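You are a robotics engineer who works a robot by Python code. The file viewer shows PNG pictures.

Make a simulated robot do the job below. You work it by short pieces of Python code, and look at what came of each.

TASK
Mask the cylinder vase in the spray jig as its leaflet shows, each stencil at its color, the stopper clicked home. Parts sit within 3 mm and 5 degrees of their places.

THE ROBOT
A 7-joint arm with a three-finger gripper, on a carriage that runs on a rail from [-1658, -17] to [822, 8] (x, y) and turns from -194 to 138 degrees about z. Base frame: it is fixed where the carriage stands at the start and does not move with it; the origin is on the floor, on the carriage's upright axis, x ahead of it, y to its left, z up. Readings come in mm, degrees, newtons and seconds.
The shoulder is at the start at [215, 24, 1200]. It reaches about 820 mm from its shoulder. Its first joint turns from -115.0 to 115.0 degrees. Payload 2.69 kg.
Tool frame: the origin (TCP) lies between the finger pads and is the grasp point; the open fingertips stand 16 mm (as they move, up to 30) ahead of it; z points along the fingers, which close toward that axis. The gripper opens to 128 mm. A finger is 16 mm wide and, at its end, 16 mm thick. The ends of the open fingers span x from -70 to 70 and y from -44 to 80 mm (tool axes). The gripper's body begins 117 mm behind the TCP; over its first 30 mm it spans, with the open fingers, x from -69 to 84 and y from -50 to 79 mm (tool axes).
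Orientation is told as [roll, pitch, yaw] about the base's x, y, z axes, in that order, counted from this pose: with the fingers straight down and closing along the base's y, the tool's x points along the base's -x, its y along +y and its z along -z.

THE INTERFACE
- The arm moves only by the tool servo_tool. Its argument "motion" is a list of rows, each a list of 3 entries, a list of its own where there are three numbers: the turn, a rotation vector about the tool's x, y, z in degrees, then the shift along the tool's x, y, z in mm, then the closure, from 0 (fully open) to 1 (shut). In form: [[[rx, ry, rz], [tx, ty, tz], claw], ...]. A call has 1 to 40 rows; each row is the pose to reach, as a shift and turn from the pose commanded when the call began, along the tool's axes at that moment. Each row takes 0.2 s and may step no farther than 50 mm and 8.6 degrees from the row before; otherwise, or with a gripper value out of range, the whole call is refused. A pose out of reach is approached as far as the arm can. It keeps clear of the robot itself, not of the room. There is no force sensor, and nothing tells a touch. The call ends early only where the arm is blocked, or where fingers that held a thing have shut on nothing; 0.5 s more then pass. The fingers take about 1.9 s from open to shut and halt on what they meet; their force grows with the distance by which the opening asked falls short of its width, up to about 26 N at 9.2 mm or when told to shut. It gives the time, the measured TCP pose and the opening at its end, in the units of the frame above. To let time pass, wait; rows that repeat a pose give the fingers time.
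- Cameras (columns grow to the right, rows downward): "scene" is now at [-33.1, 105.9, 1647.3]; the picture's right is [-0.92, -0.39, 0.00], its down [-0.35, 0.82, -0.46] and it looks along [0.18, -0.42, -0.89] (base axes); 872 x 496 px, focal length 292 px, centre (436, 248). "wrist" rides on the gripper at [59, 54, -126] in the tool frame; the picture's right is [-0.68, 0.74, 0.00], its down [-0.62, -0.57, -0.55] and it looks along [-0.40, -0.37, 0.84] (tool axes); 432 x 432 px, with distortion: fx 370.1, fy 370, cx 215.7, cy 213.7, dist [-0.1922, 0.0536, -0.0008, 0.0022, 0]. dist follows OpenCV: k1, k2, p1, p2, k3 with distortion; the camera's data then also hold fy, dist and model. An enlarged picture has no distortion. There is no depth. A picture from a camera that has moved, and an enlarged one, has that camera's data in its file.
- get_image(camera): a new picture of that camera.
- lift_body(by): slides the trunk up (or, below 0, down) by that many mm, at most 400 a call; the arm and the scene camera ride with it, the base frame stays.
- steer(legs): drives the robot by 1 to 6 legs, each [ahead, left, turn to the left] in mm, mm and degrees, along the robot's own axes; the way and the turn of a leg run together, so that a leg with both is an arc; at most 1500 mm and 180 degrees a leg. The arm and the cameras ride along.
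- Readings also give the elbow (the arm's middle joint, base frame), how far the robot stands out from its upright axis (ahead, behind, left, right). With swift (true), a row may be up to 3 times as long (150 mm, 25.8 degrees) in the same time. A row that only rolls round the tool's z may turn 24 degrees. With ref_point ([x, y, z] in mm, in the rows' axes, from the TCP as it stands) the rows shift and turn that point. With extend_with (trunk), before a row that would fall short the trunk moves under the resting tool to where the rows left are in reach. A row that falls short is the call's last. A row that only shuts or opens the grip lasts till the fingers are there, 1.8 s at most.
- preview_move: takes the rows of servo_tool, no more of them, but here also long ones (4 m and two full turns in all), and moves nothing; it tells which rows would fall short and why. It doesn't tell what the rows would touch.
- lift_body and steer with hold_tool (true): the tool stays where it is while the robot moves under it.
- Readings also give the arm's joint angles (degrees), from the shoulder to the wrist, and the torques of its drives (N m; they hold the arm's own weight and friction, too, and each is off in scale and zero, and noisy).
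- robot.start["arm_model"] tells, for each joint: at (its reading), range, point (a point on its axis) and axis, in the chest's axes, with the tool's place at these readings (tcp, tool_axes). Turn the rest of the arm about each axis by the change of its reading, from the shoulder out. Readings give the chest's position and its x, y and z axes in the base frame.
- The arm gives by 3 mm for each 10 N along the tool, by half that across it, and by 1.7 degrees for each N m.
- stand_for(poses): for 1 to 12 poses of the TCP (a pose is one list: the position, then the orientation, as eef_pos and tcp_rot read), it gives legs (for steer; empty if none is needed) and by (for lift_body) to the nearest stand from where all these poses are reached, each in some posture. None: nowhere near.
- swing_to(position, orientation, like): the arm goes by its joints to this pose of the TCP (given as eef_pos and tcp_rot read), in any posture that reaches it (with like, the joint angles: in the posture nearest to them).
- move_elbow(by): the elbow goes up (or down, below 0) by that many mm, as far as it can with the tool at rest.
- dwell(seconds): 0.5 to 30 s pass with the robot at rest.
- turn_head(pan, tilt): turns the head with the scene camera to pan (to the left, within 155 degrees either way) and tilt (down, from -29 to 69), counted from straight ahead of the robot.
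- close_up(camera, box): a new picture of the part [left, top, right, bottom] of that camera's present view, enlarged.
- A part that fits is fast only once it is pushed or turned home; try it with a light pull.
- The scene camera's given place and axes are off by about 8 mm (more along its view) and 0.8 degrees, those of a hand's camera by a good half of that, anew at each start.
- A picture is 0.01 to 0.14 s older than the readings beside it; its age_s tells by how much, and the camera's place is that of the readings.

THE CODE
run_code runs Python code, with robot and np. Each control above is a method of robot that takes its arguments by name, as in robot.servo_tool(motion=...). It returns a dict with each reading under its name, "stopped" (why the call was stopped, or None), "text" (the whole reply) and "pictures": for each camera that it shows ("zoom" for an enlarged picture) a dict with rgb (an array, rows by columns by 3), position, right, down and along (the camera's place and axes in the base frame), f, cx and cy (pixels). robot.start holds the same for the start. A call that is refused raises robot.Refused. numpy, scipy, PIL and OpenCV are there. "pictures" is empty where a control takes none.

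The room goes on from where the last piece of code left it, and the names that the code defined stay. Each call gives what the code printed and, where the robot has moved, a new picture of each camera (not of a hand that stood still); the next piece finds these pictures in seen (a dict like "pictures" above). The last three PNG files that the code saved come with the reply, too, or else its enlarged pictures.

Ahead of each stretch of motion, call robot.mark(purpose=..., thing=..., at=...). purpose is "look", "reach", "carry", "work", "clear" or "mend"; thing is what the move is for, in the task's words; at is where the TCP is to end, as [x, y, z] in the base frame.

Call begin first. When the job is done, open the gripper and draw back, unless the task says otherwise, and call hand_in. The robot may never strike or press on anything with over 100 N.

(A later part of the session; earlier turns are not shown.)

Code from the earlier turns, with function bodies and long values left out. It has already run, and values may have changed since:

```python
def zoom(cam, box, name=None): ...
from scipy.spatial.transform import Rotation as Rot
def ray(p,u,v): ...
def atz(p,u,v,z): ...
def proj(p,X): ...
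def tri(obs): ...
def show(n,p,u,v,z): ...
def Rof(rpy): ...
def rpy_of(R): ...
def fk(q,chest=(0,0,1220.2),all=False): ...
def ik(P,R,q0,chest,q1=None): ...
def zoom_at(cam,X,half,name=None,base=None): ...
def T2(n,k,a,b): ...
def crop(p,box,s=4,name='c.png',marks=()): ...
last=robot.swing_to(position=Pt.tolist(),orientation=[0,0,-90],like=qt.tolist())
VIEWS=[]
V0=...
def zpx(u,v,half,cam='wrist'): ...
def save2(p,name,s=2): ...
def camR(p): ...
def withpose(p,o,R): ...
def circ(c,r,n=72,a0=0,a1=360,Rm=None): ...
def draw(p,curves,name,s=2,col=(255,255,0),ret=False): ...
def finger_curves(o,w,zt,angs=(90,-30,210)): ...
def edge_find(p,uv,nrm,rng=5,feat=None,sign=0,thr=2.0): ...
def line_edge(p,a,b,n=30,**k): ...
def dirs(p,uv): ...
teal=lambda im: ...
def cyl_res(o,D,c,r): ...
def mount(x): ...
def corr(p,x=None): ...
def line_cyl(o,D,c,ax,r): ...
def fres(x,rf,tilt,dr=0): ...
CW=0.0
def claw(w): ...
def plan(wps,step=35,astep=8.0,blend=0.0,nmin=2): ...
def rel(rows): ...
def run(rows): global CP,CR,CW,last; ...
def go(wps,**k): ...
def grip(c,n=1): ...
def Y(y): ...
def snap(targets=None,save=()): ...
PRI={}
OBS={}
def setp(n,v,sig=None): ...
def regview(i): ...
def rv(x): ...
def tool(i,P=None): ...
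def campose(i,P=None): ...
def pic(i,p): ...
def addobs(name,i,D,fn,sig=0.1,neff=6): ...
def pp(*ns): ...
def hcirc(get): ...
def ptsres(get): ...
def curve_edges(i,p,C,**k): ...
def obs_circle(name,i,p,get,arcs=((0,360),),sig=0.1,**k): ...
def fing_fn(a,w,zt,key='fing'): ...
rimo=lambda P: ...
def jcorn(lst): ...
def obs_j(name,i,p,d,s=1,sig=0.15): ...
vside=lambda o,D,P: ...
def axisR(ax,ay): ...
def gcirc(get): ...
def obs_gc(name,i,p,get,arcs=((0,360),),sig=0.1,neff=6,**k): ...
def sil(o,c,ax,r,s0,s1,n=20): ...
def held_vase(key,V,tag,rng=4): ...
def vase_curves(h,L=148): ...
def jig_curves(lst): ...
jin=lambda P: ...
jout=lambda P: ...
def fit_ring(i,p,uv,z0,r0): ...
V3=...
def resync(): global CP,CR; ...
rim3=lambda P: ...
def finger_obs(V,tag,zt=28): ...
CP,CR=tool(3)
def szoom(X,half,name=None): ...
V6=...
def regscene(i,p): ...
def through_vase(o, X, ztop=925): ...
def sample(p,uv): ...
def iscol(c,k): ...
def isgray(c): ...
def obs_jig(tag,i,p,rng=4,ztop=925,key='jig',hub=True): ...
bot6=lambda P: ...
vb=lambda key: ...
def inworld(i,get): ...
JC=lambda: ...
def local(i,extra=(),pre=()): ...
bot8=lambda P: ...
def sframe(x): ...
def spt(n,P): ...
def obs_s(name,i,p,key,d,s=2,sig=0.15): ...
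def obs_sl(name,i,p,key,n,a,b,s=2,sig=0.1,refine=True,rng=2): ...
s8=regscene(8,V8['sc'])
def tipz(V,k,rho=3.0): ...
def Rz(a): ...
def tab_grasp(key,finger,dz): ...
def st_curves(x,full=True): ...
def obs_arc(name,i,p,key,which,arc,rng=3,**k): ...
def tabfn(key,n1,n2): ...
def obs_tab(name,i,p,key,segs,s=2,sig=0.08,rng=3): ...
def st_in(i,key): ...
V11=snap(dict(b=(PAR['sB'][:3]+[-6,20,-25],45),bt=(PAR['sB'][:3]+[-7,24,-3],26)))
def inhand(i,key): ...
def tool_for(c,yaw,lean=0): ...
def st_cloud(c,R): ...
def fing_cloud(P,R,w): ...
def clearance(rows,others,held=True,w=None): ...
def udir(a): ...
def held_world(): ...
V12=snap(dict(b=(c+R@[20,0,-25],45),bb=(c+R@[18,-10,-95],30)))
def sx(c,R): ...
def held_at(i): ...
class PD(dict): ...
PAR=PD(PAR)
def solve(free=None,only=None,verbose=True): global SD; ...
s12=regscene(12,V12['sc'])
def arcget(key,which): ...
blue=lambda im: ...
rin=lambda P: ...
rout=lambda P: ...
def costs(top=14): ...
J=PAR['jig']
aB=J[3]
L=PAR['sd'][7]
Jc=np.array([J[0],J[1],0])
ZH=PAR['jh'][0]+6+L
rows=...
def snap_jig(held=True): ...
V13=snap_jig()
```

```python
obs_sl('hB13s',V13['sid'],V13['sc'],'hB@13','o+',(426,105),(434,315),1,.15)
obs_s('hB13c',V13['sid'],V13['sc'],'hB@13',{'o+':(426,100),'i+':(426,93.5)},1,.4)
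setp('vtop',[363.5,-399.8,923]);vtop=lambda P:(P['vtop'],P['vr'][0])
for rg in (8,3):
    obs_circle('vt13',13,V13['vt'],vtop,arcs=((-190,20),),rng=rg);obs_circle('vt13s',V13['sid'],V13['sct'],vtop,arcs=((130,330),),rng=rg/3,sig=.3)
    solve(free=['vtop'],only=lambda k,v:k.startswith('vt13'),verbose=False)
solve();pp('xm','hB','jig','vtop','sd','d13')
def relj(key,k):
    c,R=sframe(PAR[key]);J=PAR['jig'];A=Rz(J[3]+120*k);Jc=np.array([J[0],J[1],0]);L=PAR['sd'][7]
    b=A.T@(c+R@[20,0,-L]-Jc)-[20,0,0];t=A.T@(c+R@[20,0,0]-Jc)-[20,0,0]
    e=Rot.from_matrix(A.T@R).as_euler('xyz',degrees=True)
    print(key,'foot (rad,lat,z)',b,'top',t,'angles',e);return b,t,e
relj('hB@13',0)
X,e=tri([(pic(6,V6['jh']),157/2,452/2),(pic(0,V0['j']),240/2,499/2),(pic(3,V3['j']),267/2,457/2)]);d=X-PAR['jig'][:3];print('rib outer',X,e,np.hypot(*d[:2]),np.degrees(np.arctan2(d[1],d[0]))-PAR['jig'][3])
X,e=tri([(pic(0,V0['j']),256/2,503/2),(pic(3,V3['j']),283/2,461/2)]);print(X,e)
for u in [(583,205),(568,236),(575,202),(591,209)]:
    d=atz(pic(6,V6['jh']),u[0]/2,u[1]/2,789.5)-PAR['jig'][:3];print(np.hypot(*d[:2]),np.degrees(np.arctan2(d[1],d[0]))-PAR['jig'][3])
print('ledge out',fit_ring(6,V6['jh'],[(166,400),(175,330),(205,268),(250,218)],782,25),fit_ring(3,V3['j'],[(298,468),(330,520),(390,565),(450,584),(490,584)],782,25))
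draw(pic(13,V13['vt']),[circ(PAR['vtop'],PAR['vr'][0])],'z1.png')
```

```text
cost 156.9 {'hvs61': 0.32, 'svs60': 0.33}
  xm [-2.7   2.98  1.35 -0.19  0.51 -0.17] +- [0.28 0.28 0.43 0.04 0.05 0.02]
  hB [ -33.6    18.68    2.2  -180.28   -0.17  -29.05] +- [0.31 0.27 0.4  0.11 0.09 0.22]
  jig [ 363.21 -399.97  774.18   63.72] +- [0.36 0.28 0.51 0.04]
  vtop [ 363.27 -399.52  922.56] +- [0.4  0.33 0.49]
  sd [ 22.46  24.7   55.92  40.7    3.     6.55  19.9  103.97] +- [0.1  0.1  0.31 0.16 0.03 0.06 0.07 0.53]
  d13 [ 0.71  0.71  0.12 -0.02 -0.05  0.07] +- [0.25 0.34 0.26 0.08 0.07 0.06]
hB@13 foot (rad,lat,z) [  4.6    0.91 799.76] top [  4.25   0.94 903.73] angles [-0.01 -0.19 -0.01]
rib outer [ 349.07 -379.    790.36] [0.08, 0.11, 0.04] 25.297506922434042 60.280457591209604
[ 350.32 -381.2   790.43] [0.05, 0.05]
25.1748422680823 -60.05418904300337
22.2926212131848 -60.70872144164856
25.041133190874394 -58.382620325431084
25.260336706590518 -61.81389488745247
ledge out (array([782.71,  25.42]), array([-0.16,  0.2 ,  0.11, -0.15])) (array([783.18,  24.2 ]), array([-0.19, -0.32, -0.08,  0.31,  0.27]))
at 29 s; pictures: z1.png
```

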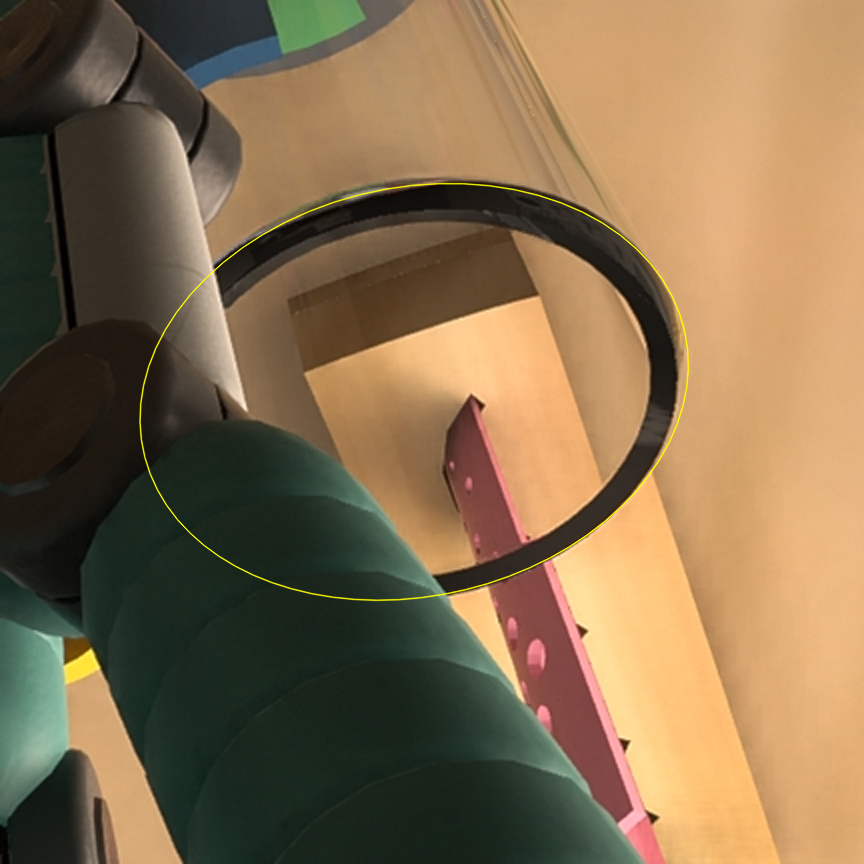

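```python
A=Rz(PAR['jig'][3])
go([(CP+A@[-3.9,-0.9,-3.5],CR,1.0,4),(CP+A@[-4.2,-0.9,-9],CR,1.0,4)])
V14=snap_jig();relj('hB@14',0)
draw(pic('T',V14['b']),st_curves(PAR['hB']),'z2.png');draw(pic(V14['sid'],V14['sc']),st_curves(PAR['hB@14'])+JC(),'z3.png',s=1)
```

```text
rows 4 stopped None t 30.4 | cmd [ 381.1  -365.83  897.2 ] [  -0.33   -0.02 -145.35] | meas [380.6, -366.4, 896.7] [-0.5, 0.1, -145.4] w 8.8
  q [23.2, 62.0, 26.8, 123.0, -9.3, 35.5, 51.1] tau [0.58, -0.42, -11.88, -2.88, 0.26, 0.07, 0.14] chest [152.5, 1.7, 1119.9]
view 14 tool from cam [ 379.89 -366.24  897.38] [  -0.37    0.17 -145.34]
jig pts 76 80 tool [ 380.14 -366.33  897.42] [  -0.44    0.13 -145.32] d [-0.11 -0.02  0.38 -0.    0.    0.05] [ 0.08  0.01 -0.11  0.   -0.01 -0.01]
hB@14 foot (rad,lat,z) [ -0.51  -0.21 791.08] top [ -0.78  -0.29 895.06] angles [ 0.04 -0.15  0.02]
at 30 s; pictures: scene, wrist, z2.png, z3.png
```

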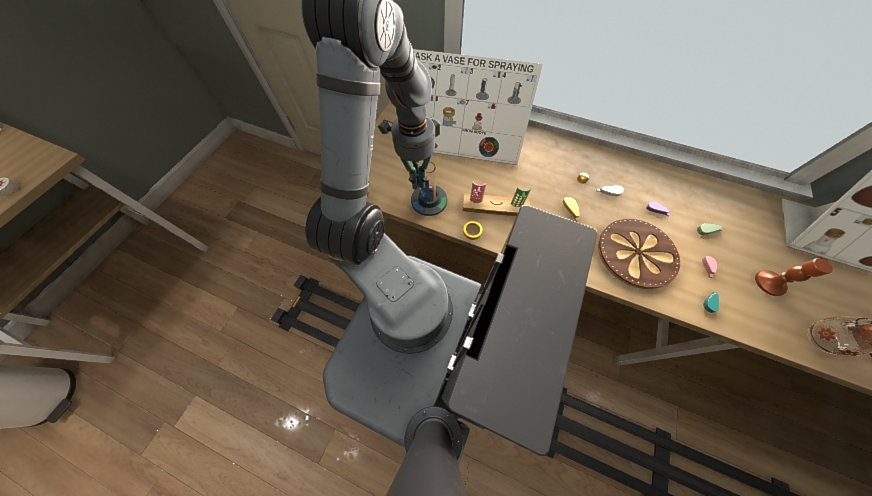

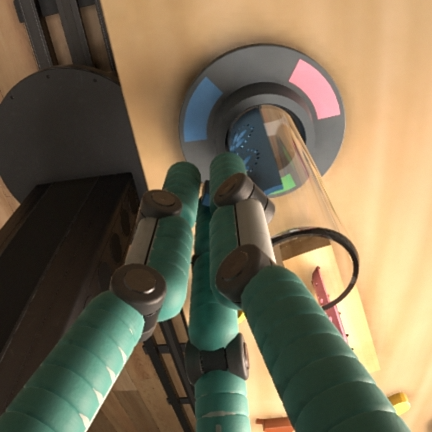

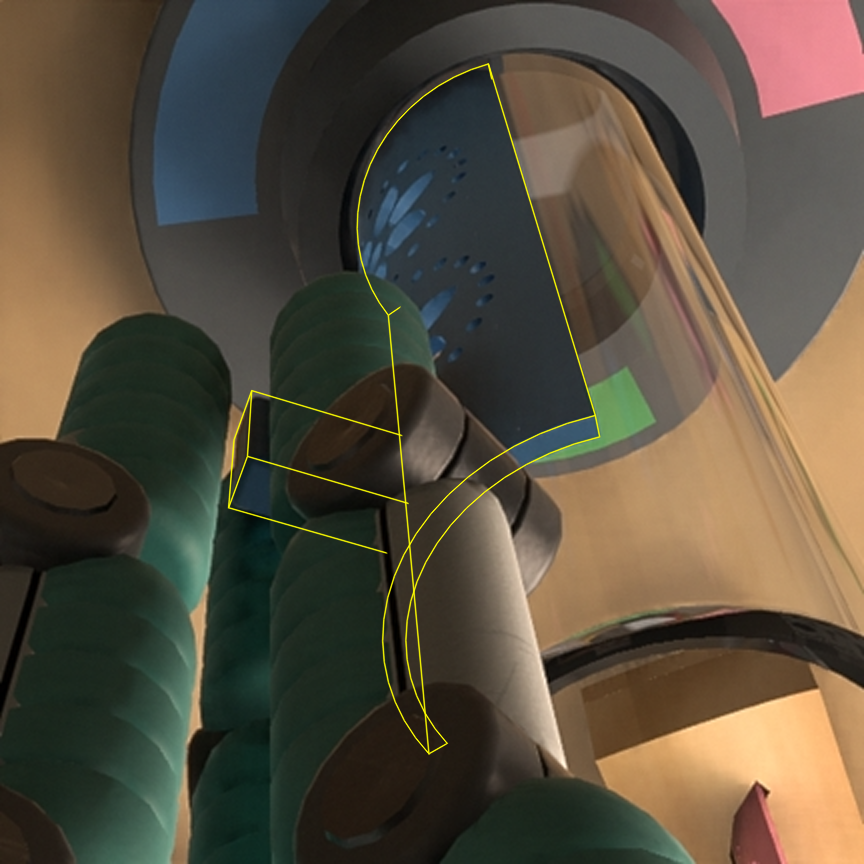

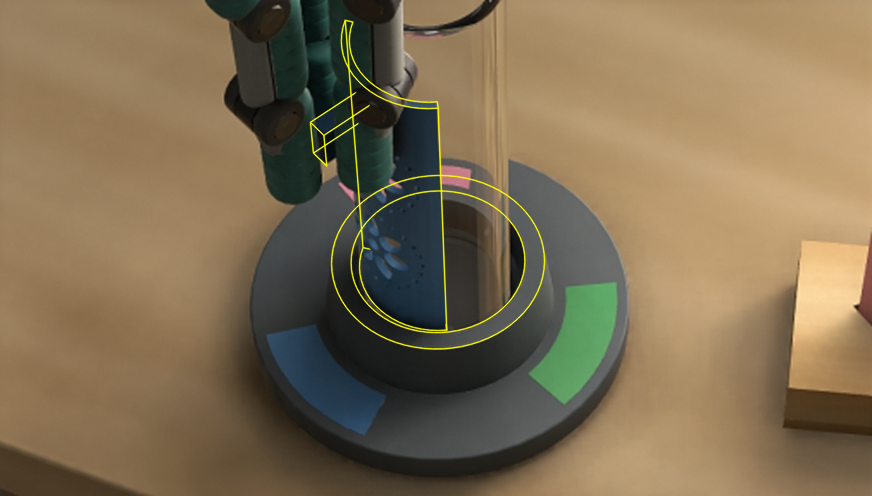

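```python
go([(CP+A@[0.7,0.1,-3],CR,1.0,4),(CP+A@[0.7,0.1,-10.5],CR,1.0,4)])
V15=snap_jig();relj('hB@15',0)
draw(pic('T',V15['b']),st_curves(PAR['hB']),'z2.png');draw(pic(V15['sid'],V15['sc']),st_curves(PAR['hB@15'])+JC(),'z3.png',s=1)
```

```text
rows 4 stopped None t 31.5 | cmd [ 381.32 -365.16  886.7 ] [  -0.33   -0.02 -145.35] | meas [379.8, -365.2, 888.5] [-0.2, 0.0, -145.4] w 8.8
  q [22.7, 62.7, 28.2, 123.6, -8.6, 33.0, 51.6] tau [0.61, 0.23, -10.45, -1.89, 0.15, 0.12, 0.13] chest [151.7, 2.1, 1120.2]
view 15 tool from cam [ 380.46 -366.17  889.68] [  -0.29    0.09 -145.35]
jig pts 76 76 tool [ 379.78 -365.14  888.92] [  -0.27    0.05 -145.37] d [-0.35  0.54 -0.17  0.03  0.01  0.01] [ 0.04  0.09 -0.06  0.   -0.   -0.  ]
hB@15 foot (rad,lat,z) [  0.13   0.46 782.63] top [  0.12   0.58 886.6 ] angles [-0.06 -0.   -0.03]
at 32 s; pictures: scene, wrist, z2.png, z3.png
```

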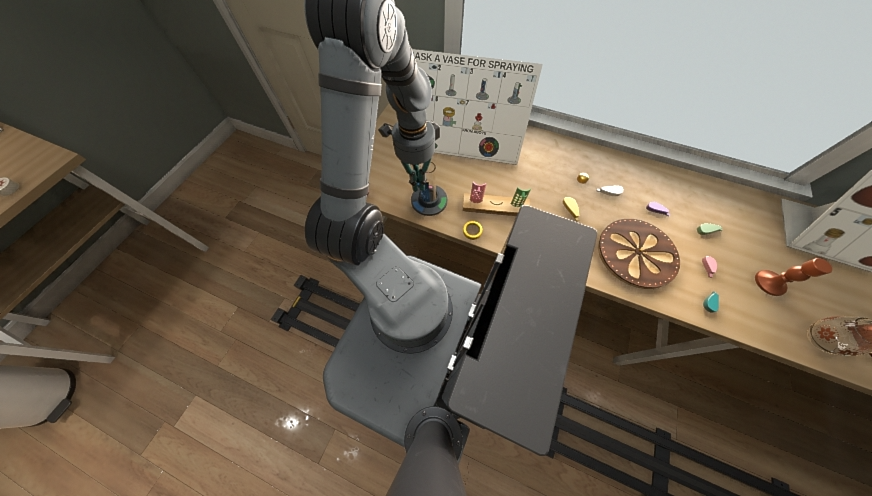

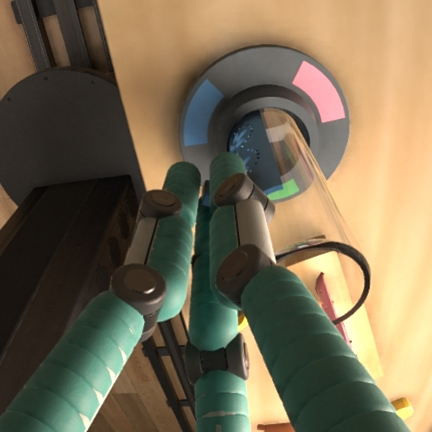

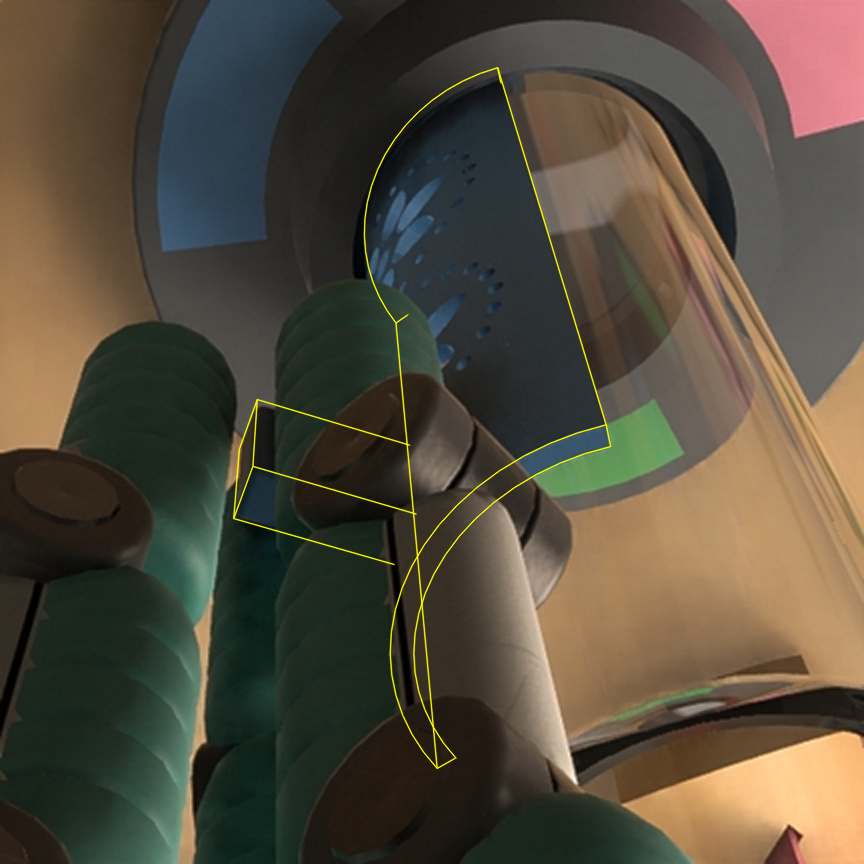

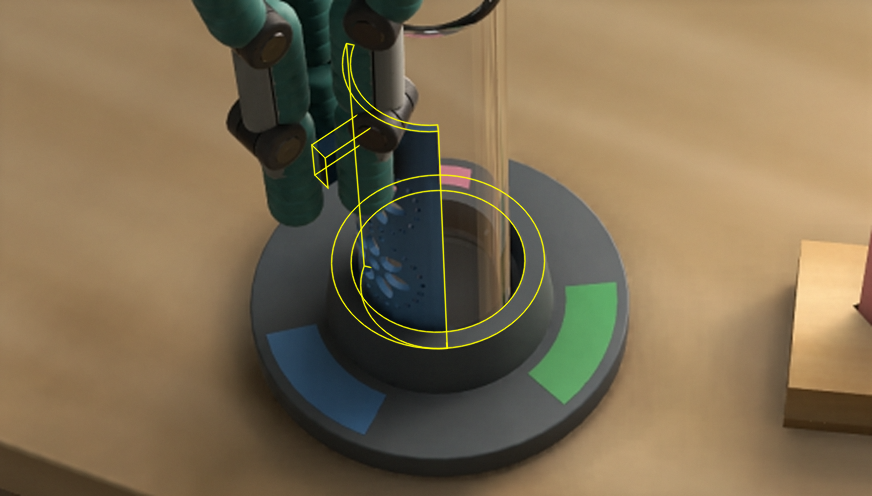

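```python
def seat(k): J=PAR['jig'];return np.array([J[0],J[1],886.6,0,0,J[3]+120*k])
robot.mark(purpose='clear',thing='blue stencil',at=(CP+A@[16,0,36]).tolist())
run([(CP+[0,0,1.8],CR,1.0),(CP+[0,0,1.8],CR,claw(25))])
Pg,Rg=tab_grasp('sG2','B',3);Ph,_=tab_grasp('sG2','B',42)
rows=plan([(CP+A@[16,0,36],CR,CW,18),([335,-335,930],Y(-135),CW,34),(Ph+[25,12,14],Rg,CW,40),(Ph,Rg,CW,22)],blend=0.6)
cl=clearance(rows,[seat(0),PAR['sP2'],PAR['sG2']],held=False);print(cl)
V16=snap(dict(b=([372,-382,860],55),j=([363.5,-399.8,780],70)));regview(16)
for rg in (9,3): obs_jig('16',16,V16['j'],rng=rg);local(16)
draw(pic(16,V16['b']),st_curves(seat(0)),'z1.png')
assert cl[:,3:].min()>0.3 and last['gripper_width']>20
robot.mark(purpose='reach',thing='green stencil',at=Pg.tolist())
run(rows)
V17=snap(dict(b=(PAR['sG2'][:3]+[-6,20,-25],45),bt=(PAR['sG2'][:3]+[-7,24,-3],26)));regview(17)
V17['sc']=szoom([160,-458,850],22)
draw(pic(17,V17['b']),st_curves(PAR['sG2']),'z2.png');draw(pic(s12,V17['sc']),st_curves(PAR['sG2'])+st_curves(PAR['sP2']),'z3.png',s=1)
```

```text
rows 2 stopped None t 32.4 | cmd [ 381.32 -365.16  888.5 ] [  -0.33   -0.02 -145.35] | meas [380.2, -364.9, 888.4] [-0.2, 0.0, -145.4] w 24.5
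  q [22.6, 62.7, 28.0, 123.7, -8.6, 32.9, 51.7] tau [1.11, -0.38, -11.81, -3.32, 0.18, 0.24, 0.07] chest [151.9, 1.7, 1120.0]
[[ 382.87 -362.02  896.36    0.73    3.09]
 [ 385.96 -355.75  912.1     3.63    6.12]
 [ 378.89 -348.61  924.09    9.37   12.46]
 [ 350.75 -340.01  928.32   14.94   12.14]
 [ 318.   -343.48  929.69   20.08   14.1 ]
 [ 283.53 -359.58  929.23   26.67   21.62]
 [ 249.01 -376.06  928.71   47.46   38.71]
 [ 214.49 -392.55  928.19   38.41   67.25]
 [ 179.97 -409.03  927.67   33.73  100.06]
 [ 145.45 -425.52  927.15   34.04  134.67]
 [ 113.81 -440.63  925.16   26.72  170.22]
 [  93.57 -450.33  917.36   17.69  203.35]
 [  85.11 -454.39  912.62   14.19  224.87]]
view 16 tool from cam [ 380.93 -364.74  888.58] [  -0.24    0.15 -145.38]
rows 13 stopped None t 35.5 | cmd [  85.11 -454.39  912.62] [   1.44   -2.09 -102.93] | meas [87.5, -452.4, 911.2] [1.4, -2.1, -103.2] w 24.5
  q [63.7, 59.5, 32.3, 106.5, -8.9, 46.2, -34.7] tau [0.34, 0.21, -14.13, -4.12, 0.39, 0.11, 0.16] chest [152.0, 1.7, 1120.1]
view 17 tool from cam [  85.57 -453.62  912.52] [   1.39   -2.04 -103.1 ]
at 35 s; pictures: scene, wrist, z1.png, z2.png, z3.png
```

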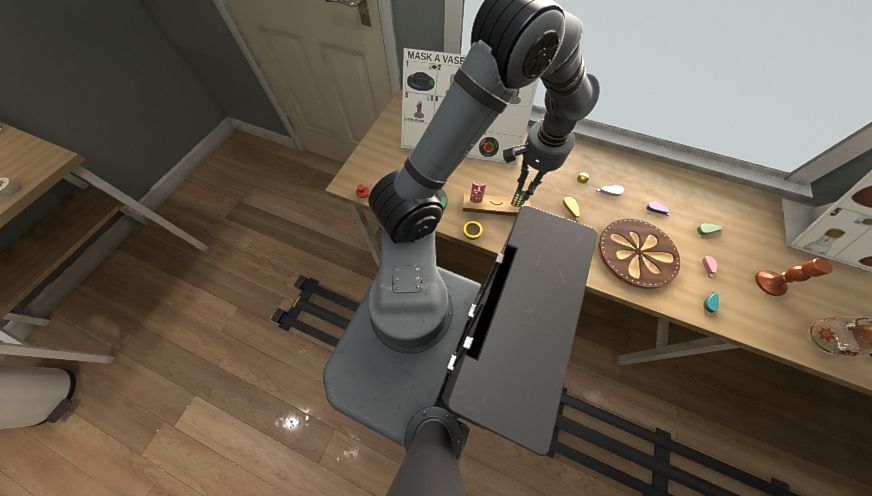

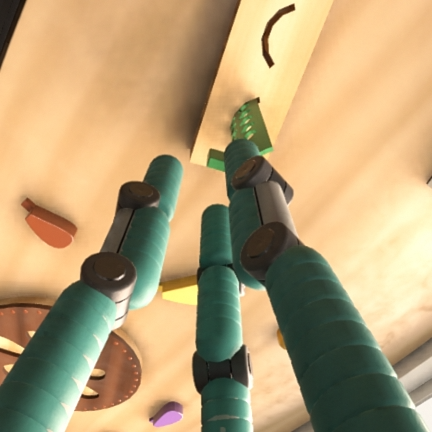

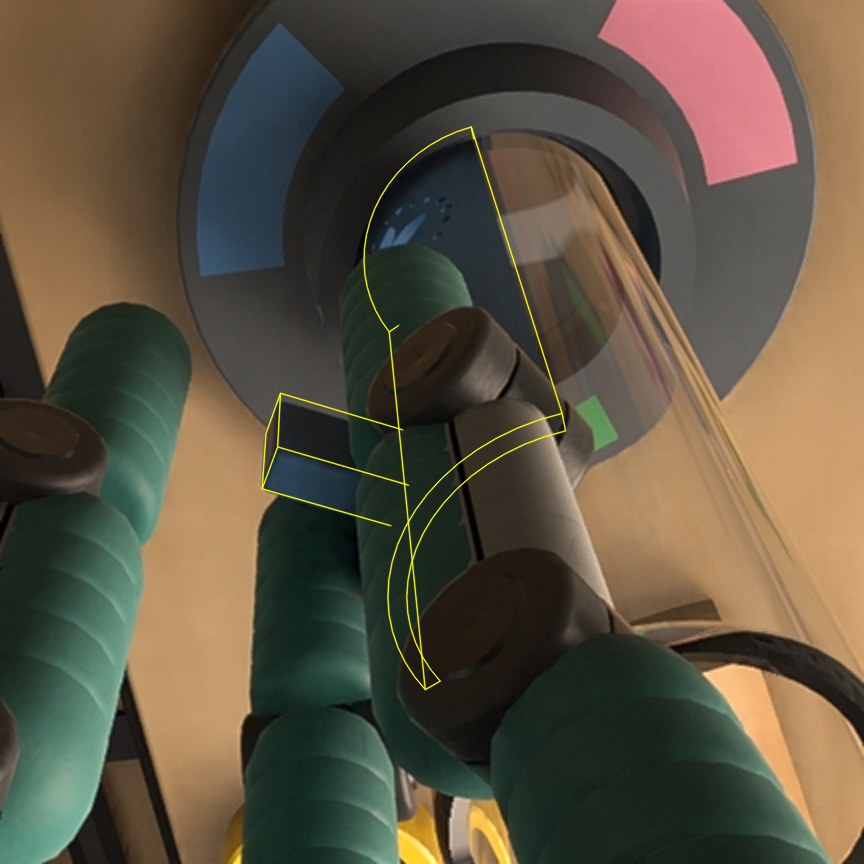

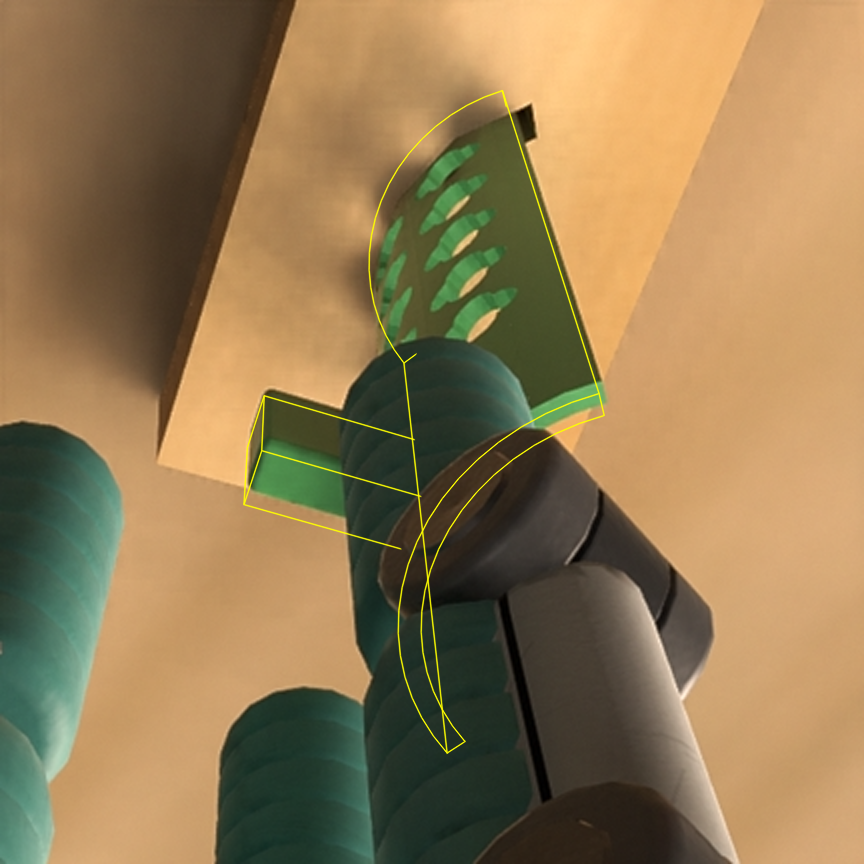

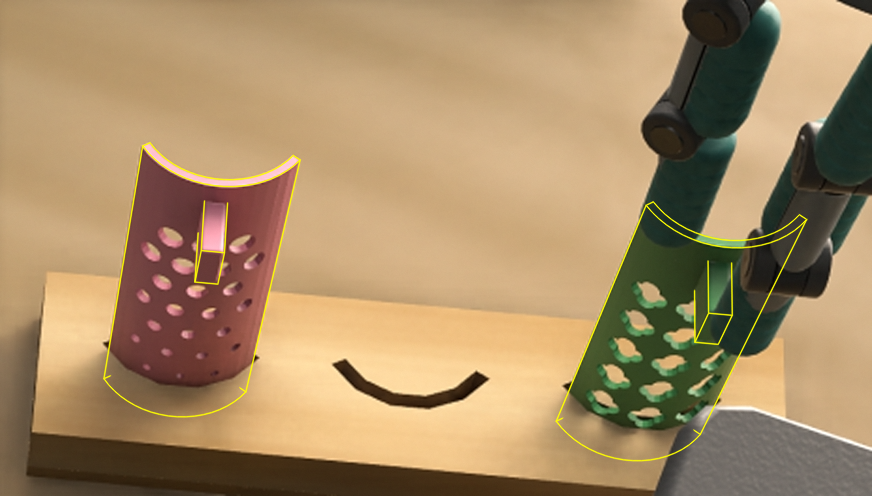

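```python
obs_s('sG17',17,V17['b'],'sG2',{'o-':(601,381),'i-':(607,403)},2,.1);obs_sl('sG17l',17,V17['b'],'sG2','o-',(531,150),(598,372))
obs_tab('sG17',17,V17['b'],'sG2',{('tt+','rt+'):((258,493),(335,515)),('tb-','rb-'):((277,390),(335,407)),('tb+','tt+'):((251,442),(249,480))})
solve(free=['sG2','d17','d12','sP2','d'+s12]);pp('sG2','d17');st_in(17,'sG2')
off=tool(17)[0]-CP;print(off)
Pg,Rg=tab_grasp('sG2','B',3)
go([(Pg-off*0.8+[0,0,0.3],Rg,CW,16)])
V18=snap(dict(b=(PAR['sG2'][:3]+[-6,20,-25],45),bt=(PAR['sG2'][:3]+[-7,24,-3],26)));regview(18)
def seg(i,p,key,n1,n2,t0,t1):
    c,R=sframe(PAR[key]);a,b=[c+R@np.array(spt(n,PAR)) for n in (n1,n2)];uv=proj(pic(i,p),[a+(b-a)*t0,a+(b-a)*t1])*2;return tuple(uv[0]),tuple(uv[1])
for rg in (12,4):
    p=V18['bt']
    obs_tab('sG18',18,p,'sG2',{('tb-','rb-'):seg(18,p,'sG2','tb-','rb-',.12,.45),('tb+','tt+'):seg(18,p,'sG2','tb+','tt+',.25,.75),('tt+','rt+'):seg(18,p,'sG2','tt+','rt+',.08,.2)},rng=rg)
    obs_sl('sG18l',18,V18['b'],'sG2','o-',*seg(18,V18['b'],'sG2','o-','O-',.2,.7),rng=rg*.6);local(18)
st_in(18,'sG2');draw(pic(18,V18['b']),st_curves(PAR['sG2']),'z1.png')
```

```text
cost 143.7 {'hvs61': 0.32, 'svs60': 0.33}
  sG2 [  97.4  -493.6   872.53   -0.06    2.68  106.9 ] +- [0.2  0.28 0.38 0.22 0.2  0.22]
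  d17 [-0.89 -0.39  0.32  0.01  0.03 -0.01] +- [0.23 0.28 0.35 0.09 0.09 0.1 ]
grip point in stencil frame [40.04 -0.5  24.56] tool axis [ 0.21 -0.09]
[ 0.53  0.99 -0.44]
rows 4 stopped None t 36.7 | cmd [  85.49 -456.6   874.34] [   1.39   -2.29 -103.13] | meas [85.3, -456.1, 875.6] [1.4, -2.2, -103.3] w 24.5
  q [62.6, 60.8, 38.0, 107.0, -6.4, 38.9, -33.3] tau [-0.09, 0.22, -14.15, -3.44, 0.3, 0.07, 0.06] chest [151.9, 1.7, 1120.1]
view 18 tool from cam [  85.88 -455.9   875.33] [   1.31   -2.17 -103.14]
grip point in stencil frame [ 40.05   0.11 -13.03] tool axis [0.13 0.02]
at 37 s; pictures: scene, wrist, z1.png
```

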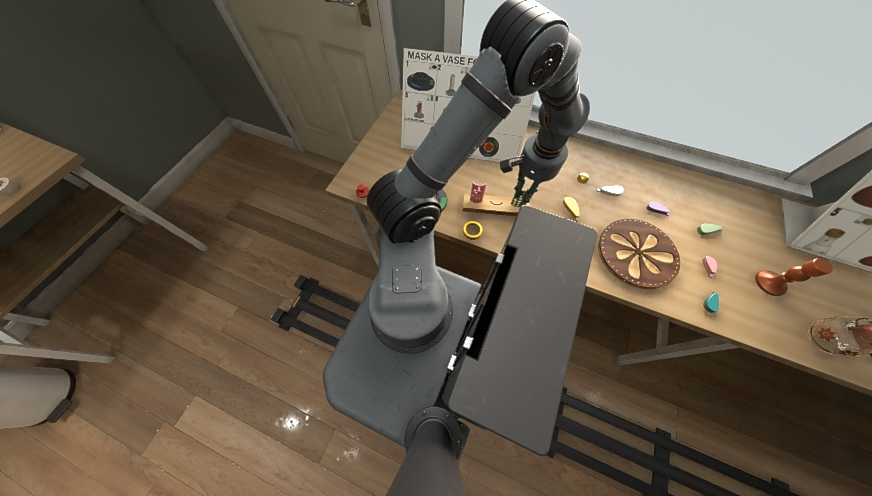

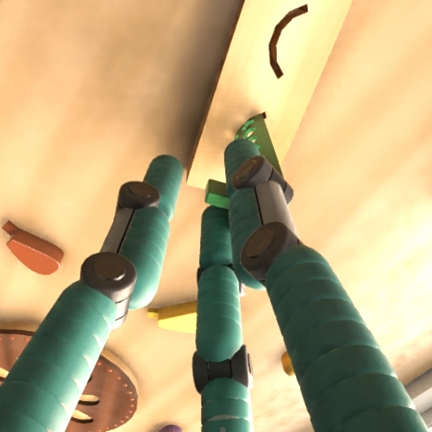

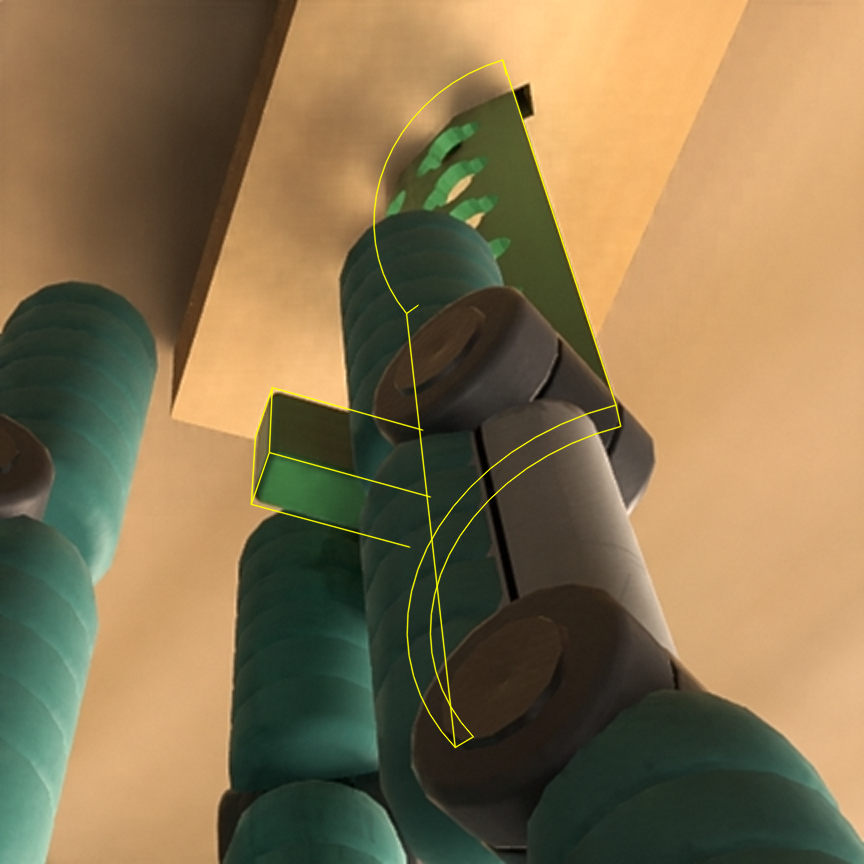

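```python
grip(1.0,2)
assert 7.5<last['gripper_width']<10.5
HC,HR=inhand(18,'sG2');setp('hG',sx(HC,HR),[.7,.7,.5,1,1,1])
J=PAR['jig'];Jc=np.array([J[0],J[1],0]);aG=J[3]+120;ZH=PAR['jh'][0]+6+L
up=sframe(PAR['sG2'])[1][:,2]
rows=plan([(CP+18*up,CR,1.0,8),(CP+42*up,CR,1.0,16),(*tool_for([150,-415,915],130),1.0,30),(*tool_for([235,-385,913],160),1.0,32),(*tool_for(Jc+28*udir(178)+[0,0,ZH+4],aG),1.0,30),(*tool_for(Jc+4*udir(aG)+[0,0,ZH],aG),1.0,12)],blend=0.7)
cl=clearance(rows,[seat(0),PAR['sP2']],w=9);print(cl)
assert cl[:-3,3:7].min()>10
robot.mark(purpose='carry',thing='green stencil',at=tool_for(Jc+[0,0,886],aG)[0].tolist())
run(rows)
if last['stopped']: snap();resync()
V19=snap_jig();i=V19['i']
draw(pic(i,V19['j']),st_curves(PAR[f'hG@{i}'])+JC(),'z1.png');draw(pic('T',V19['b']),st_curves(PAR['hG']),'z2.png');draw(pic(V19['sid'],V19['sc']),st_curves(PAR[f'hG@{i}'])+st_curves(seat(0)),'z3.png',s=1)
```

```text
rows 2 stopped None t 37.6 | cmd [  85.49 -456.6   874.34] [   1.39   -2.29 -103.13] | meas [85.4, -456.3, 875.4] [1.4, -2.2, -103.3] w 8.9
  q [62.5, 60.8, 38.0, 107.0, -6.3, 38.8, -33.4] tau [0.49, 0.24, -14.52, -2.95, 0.32, 0.2, 0.01] chest [151.9, 1.6, 1120.1]
[[  85.43 -456.43  878.3    93.31  240.57   89.35  239.48  767.28]
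 [  85.32 -456.07  886.22   93.41  240.66   89.35  239.48  771.24]
 [  85.16 -455.61  896.73   93.6   240.84   89.35  239.48  779.15]
 [  86.06 -453.04  910.56   93.77  239.85   87.45  237.54  789.67]
 [  94.48 -437.57  916.95   87.99  228.5    74.67  223.09  803.47]
 [ 107.93 -413.52  917.86   83.23  212.3    64.95  203.06  809.65]
 [ 122.01 -391.67  918.63   78.54  198.19   58.25  186.57  810.26]
 [ 139.47 -381.7   918.56   70.52  182.01   50.53  169.22  810.61]
 [ 158.8  -378.27  918.03   59.38  164.08   40.35  150.5   810.08]
 [ 178.12 -374.83  917.5    47.05  146.68   23.57  132.82  809.55]
 [ 199.24 -373.82  916.77   39.12  127.53   18.25  114.16  808.82]
 [ 225.83 -380.21  915.42   34.19  101.53   18.96   89.07  807.48]
 [ 254.18 -388.97  913.88   34.86   73.37   34.82   62.06  805.93]
 [ 281.91 -397.43  912.32   41.74   45.04   41.8    34.03  804.37]
 [ 301.45 -401.88  910.56   37.6    25.86   23.56   16.11  802.61]
 [ 313.45 -402.62  908.61   26.42   14.46   12.22    6.69  800.67]
 [ 319.31 -402.93  907.64   21.22    8.95    6.98    2.92  799.69]]
rows 17 stopped None t 41.5 | cmd [ 319.31 -402.93  907.64] [ -0.09   0.1  -26.38] | meas [319.6, -402.7, 907.6] [-0.1, 0.1, -26.2] w 8.9
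  q [42.3, 49.0, 23.8, 125.1, -9.4, 36.0, -74.4] tau [0.47, -0.18, -11.48, -3.41, 0.17, 0.31, 0.08] chest [151.8, 1.7, 1120.1]
view 19 tool from cam [ 319.22 -402.59  905.87] [ -0.14   0.06 -26.09]
jig pts 76 80 tool [ 319.12 -403.54  907.27] [ -0.17   0.05 -26.11] d [-0.29 -0.9   0.53 -0.06 -0.    0.04] [ 0.08 -0.   -0.09 -0.   -0.01 -0.  ]
at 41 s; pictures: scene, wrist, z1.png, z2.png, z3.png
```

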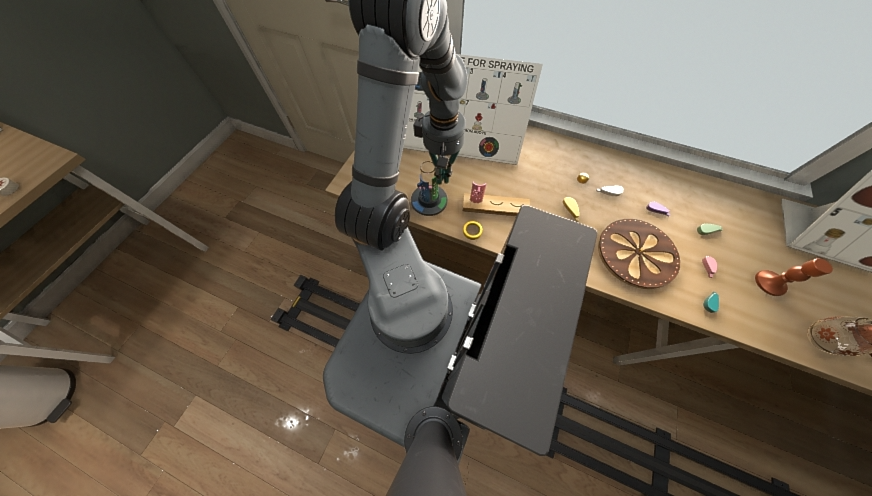

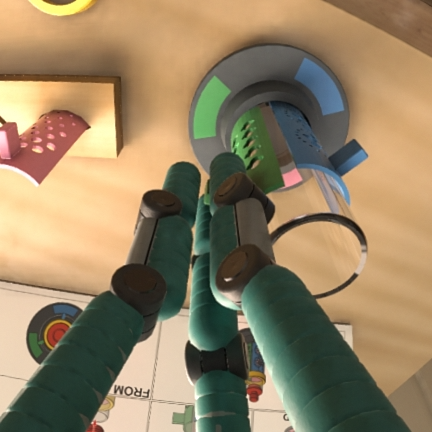

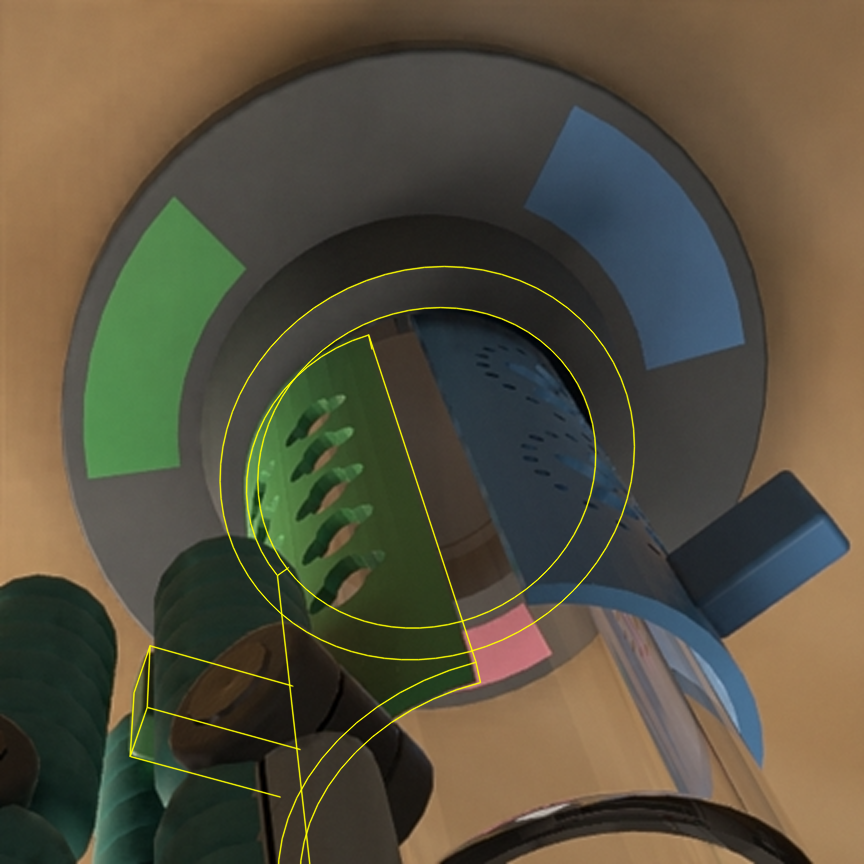

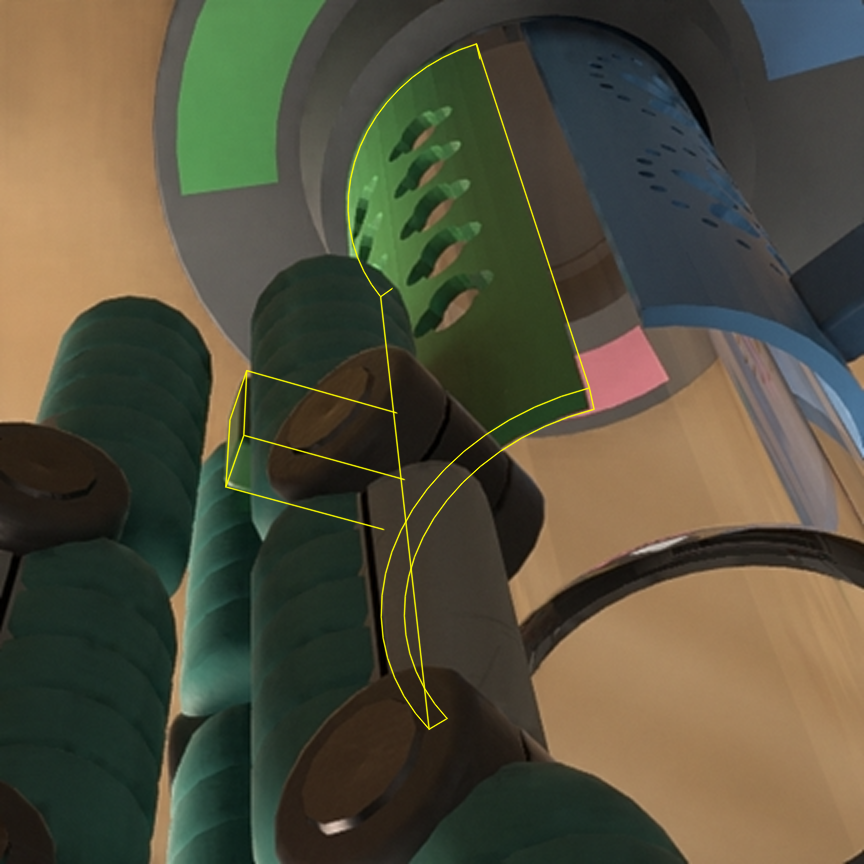

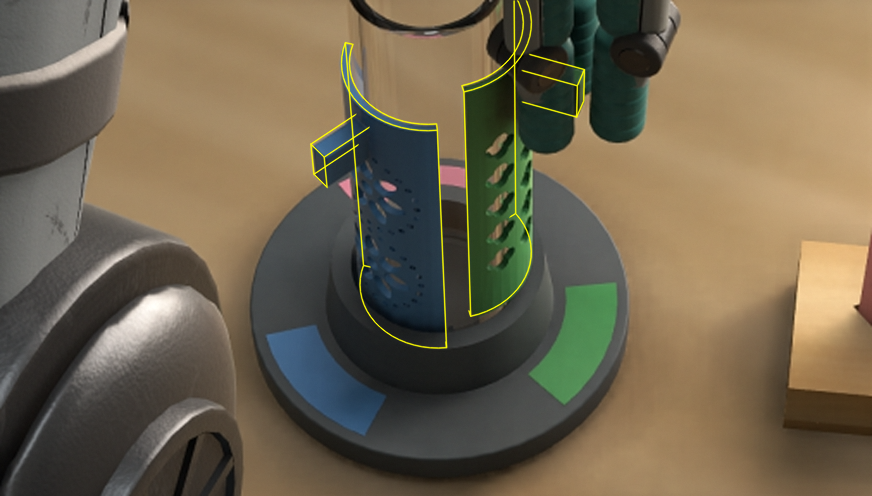

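```python
def held_obs(key,V,feat=None,arc=(-48,5)):
    i=V['i'];t=f'{key}{i}'
    for rg in (5,2.5):
        obs_sl(t+'l','T',V['b'],key,'o-',*seg('T',V['b'],key,'o-','O-',.03,.9),rng=rg)
        obs_arc(t+'O','T',V['bb'],key,'O',arc,rng=rg,feat=feat,thr=.8)
        obs_arc(t+'i','T',V['b'],key,'i',(-54,-36),rng=rg,neff=3)
        obs_tab(t,'T',V['b'],key,{('tb-','tb+'):seg('T',V['b'],key,'tb-','tb+',.2,.7)},rng=rg)
        solve(free=[key],only=lambda k,v:k.startswith(key),verbose=False)
held_obs('hG',V19,feat=lambda im:im[...,1]-im[...,2])
sid=V19['sid']
obs_sl('hG19sl',sid,V19['sc'],'hG@19','o-',*seg(sid,V19['sc'],'hG@19','o-','O-',.05,.9),sig=.2,rng=3)
obs_arc('hG19sO',sid,V19['sc'],'hG@19','O',(-48,0),rng=3,feat=lambda im:im[...,1]-im[...,2],sig=.2)
solve();pp('xm','hG','jig','d19');bG,_,eG=relj('hG@19',1)
draw(pic('T',V19['b']),st_curves(PAR['hG']),'z1.png')
V19['p']=zpx(50,145,50);draw(pic(19,V19['p']),st_curves(PAR['sP2']),'z2.png')
```

```text
cost 186.3 {'rimS0': 0.29, 'hvs61': 0.32, 'svs60': 0.33, 'hB13c': 0.29, 'sG18t2': 0.29}
  xm [-2.78  2.92  1.29 -0.17  0.51 -0.17] +- [0.22 0.22 0.37 0.04 0.05 0.02]
  hG [-34.65  19.78   4.24 179.76  -0.06 -30.16] +- [0.27 0.25 0.39 0.13 0.08 0.27]
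  jig [ 363.23 -399.98  774.33   63.71] +- [0.26 0.2  0.43 0.04]
  d19 [-0.15 -0.73  0.42 -0.09  0.04  0.01] +- [0.34 0.29 0.25 0.09 0.08 0.06]
hG@19 foot (rad,lat,z) [  4.42   0.6  798.65] top [  4.22   0.75 902.83] angles [-0.09 -0.11  0.31]
at 41 s; pictures: z1.png, z2.png
```

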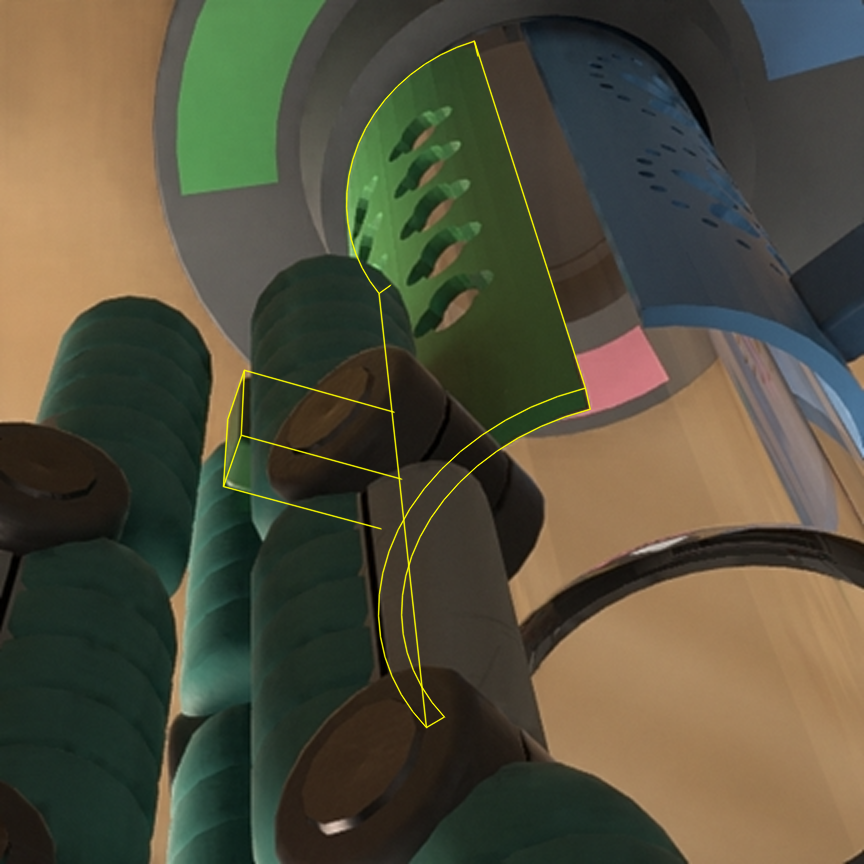

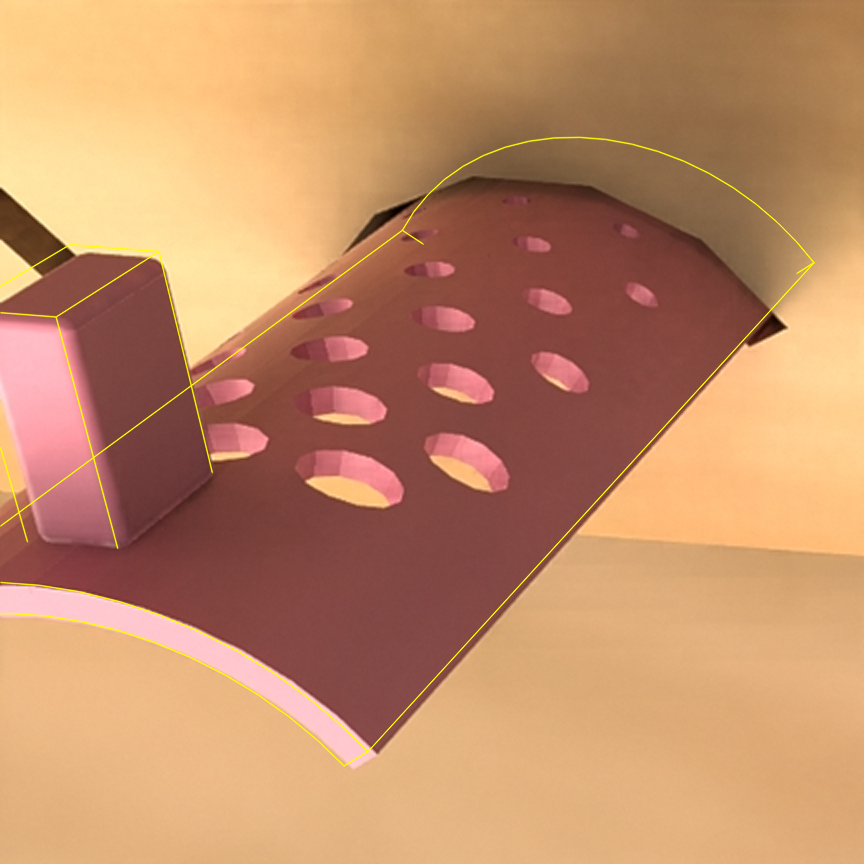

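```python
def insert(key,k,b):
    A=Rz(PAR['jig'][3]+120*k)
    d=np.array([0.7-b[0],-b[1],791-b[2]])
    go([(CP+A@[d[0]+.2,d[1],796-b[2]],CR,1.0,4),(CP+A@d,CR,1.0,4)])
    V=snap_jig();b,_,_=relj(f"{key}@{V['i']}",k)
    assert abs(b[0]-.3)<1.3 and abs(b[1])<1.3 and b[2]<792.2
    d=np.array([0.15-b[0],-b[1],0])*0.8
    go([(CP+A@(d+[0,0,-2.5]),CR,1.0,4),(CP+A@(d+[0,0,781-b[2]]),CR,1.0,4)])
    V=snap_jig();relj(f"{key}@{V['i']}",k)
    draw(pic('T',V['b']),st_curves(PAR[key]),'z2.png');draw(pic(V['sid'],V['sc']),st_curves(seat(k)),'z3.png',s=1)
    return V
V21=insert('hG',1,bG)
```

```text
rows 4 stopped None t 42.5 | cmd [ 322.98 -402.09  899.98] [ -0.09   0.1  -26.38] | meas [322.0, -401.9, 899.3] [-0.1, 0.1, -26.3] w 8.9
  q [41.7, 49.2, 25.0, 125.5, -9.0, 34.2, -73.4] tau [-0.1, 0.23, -11.77, -2.6, 0.31, 0.13, 0.14] chest [151.9, 1.6, 1120.1]
view 20 tool from cam [ 322.7  -402.39  900.55] [ -0.02   0.17 -26.17]
jig pts 76 80 tool [ 322.81 -402.1   900.28] [ -0.05   0.1  -26.19] d [ 0.46  0.05  0.35 -0.01 -0.04  0.05] [ 0.08  0.05 -0.08 -0.    0.   -0.  ]
hG@20 foot (rad,lat,z) [  0.67  -0.73 791.79] top [  0.58  -0.29 895.97] angles [-0.24 -0.05  0.27]
rows 4 stopped None t 43.7 | cmd [ 323.43 -402.65  889.19] [ -0.09   0.1  -26.38] | meas [322.8, -403.5, 890.3] [-0.1, 0.0, -26.3] w 8.9
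  q [41.4, 49.7, 26.8, 125.8, -8.1, 31.7, -73.0] tau [0.42, -0.75, -10.47, -2.36, 0.06, 0.33, 0.05] chest [151.9, 1.7, 1120.1]
view 21 tool from cam [ 323.31 -401.92  890.51] [ -0.09  -0.03 -26.18]
jig pts 76 80 tool [ 323.05 -402.41  890.32] [ -0.09  -0.02 -26.24] d [-0.01  0.3  -0.09  0.01 -0.01 -0.  ] [ 0.06  0.06 -0.11 -0.    0.   -0.  ]
hG@21 foot (rad,lat,z) [  0.3   -0.22 781.86] top [  0.36   0.07 886.04] angles [-0.16  0.03  0.21]
at 44 s; pictures: scene, wrist, z2.png, z3.png
```

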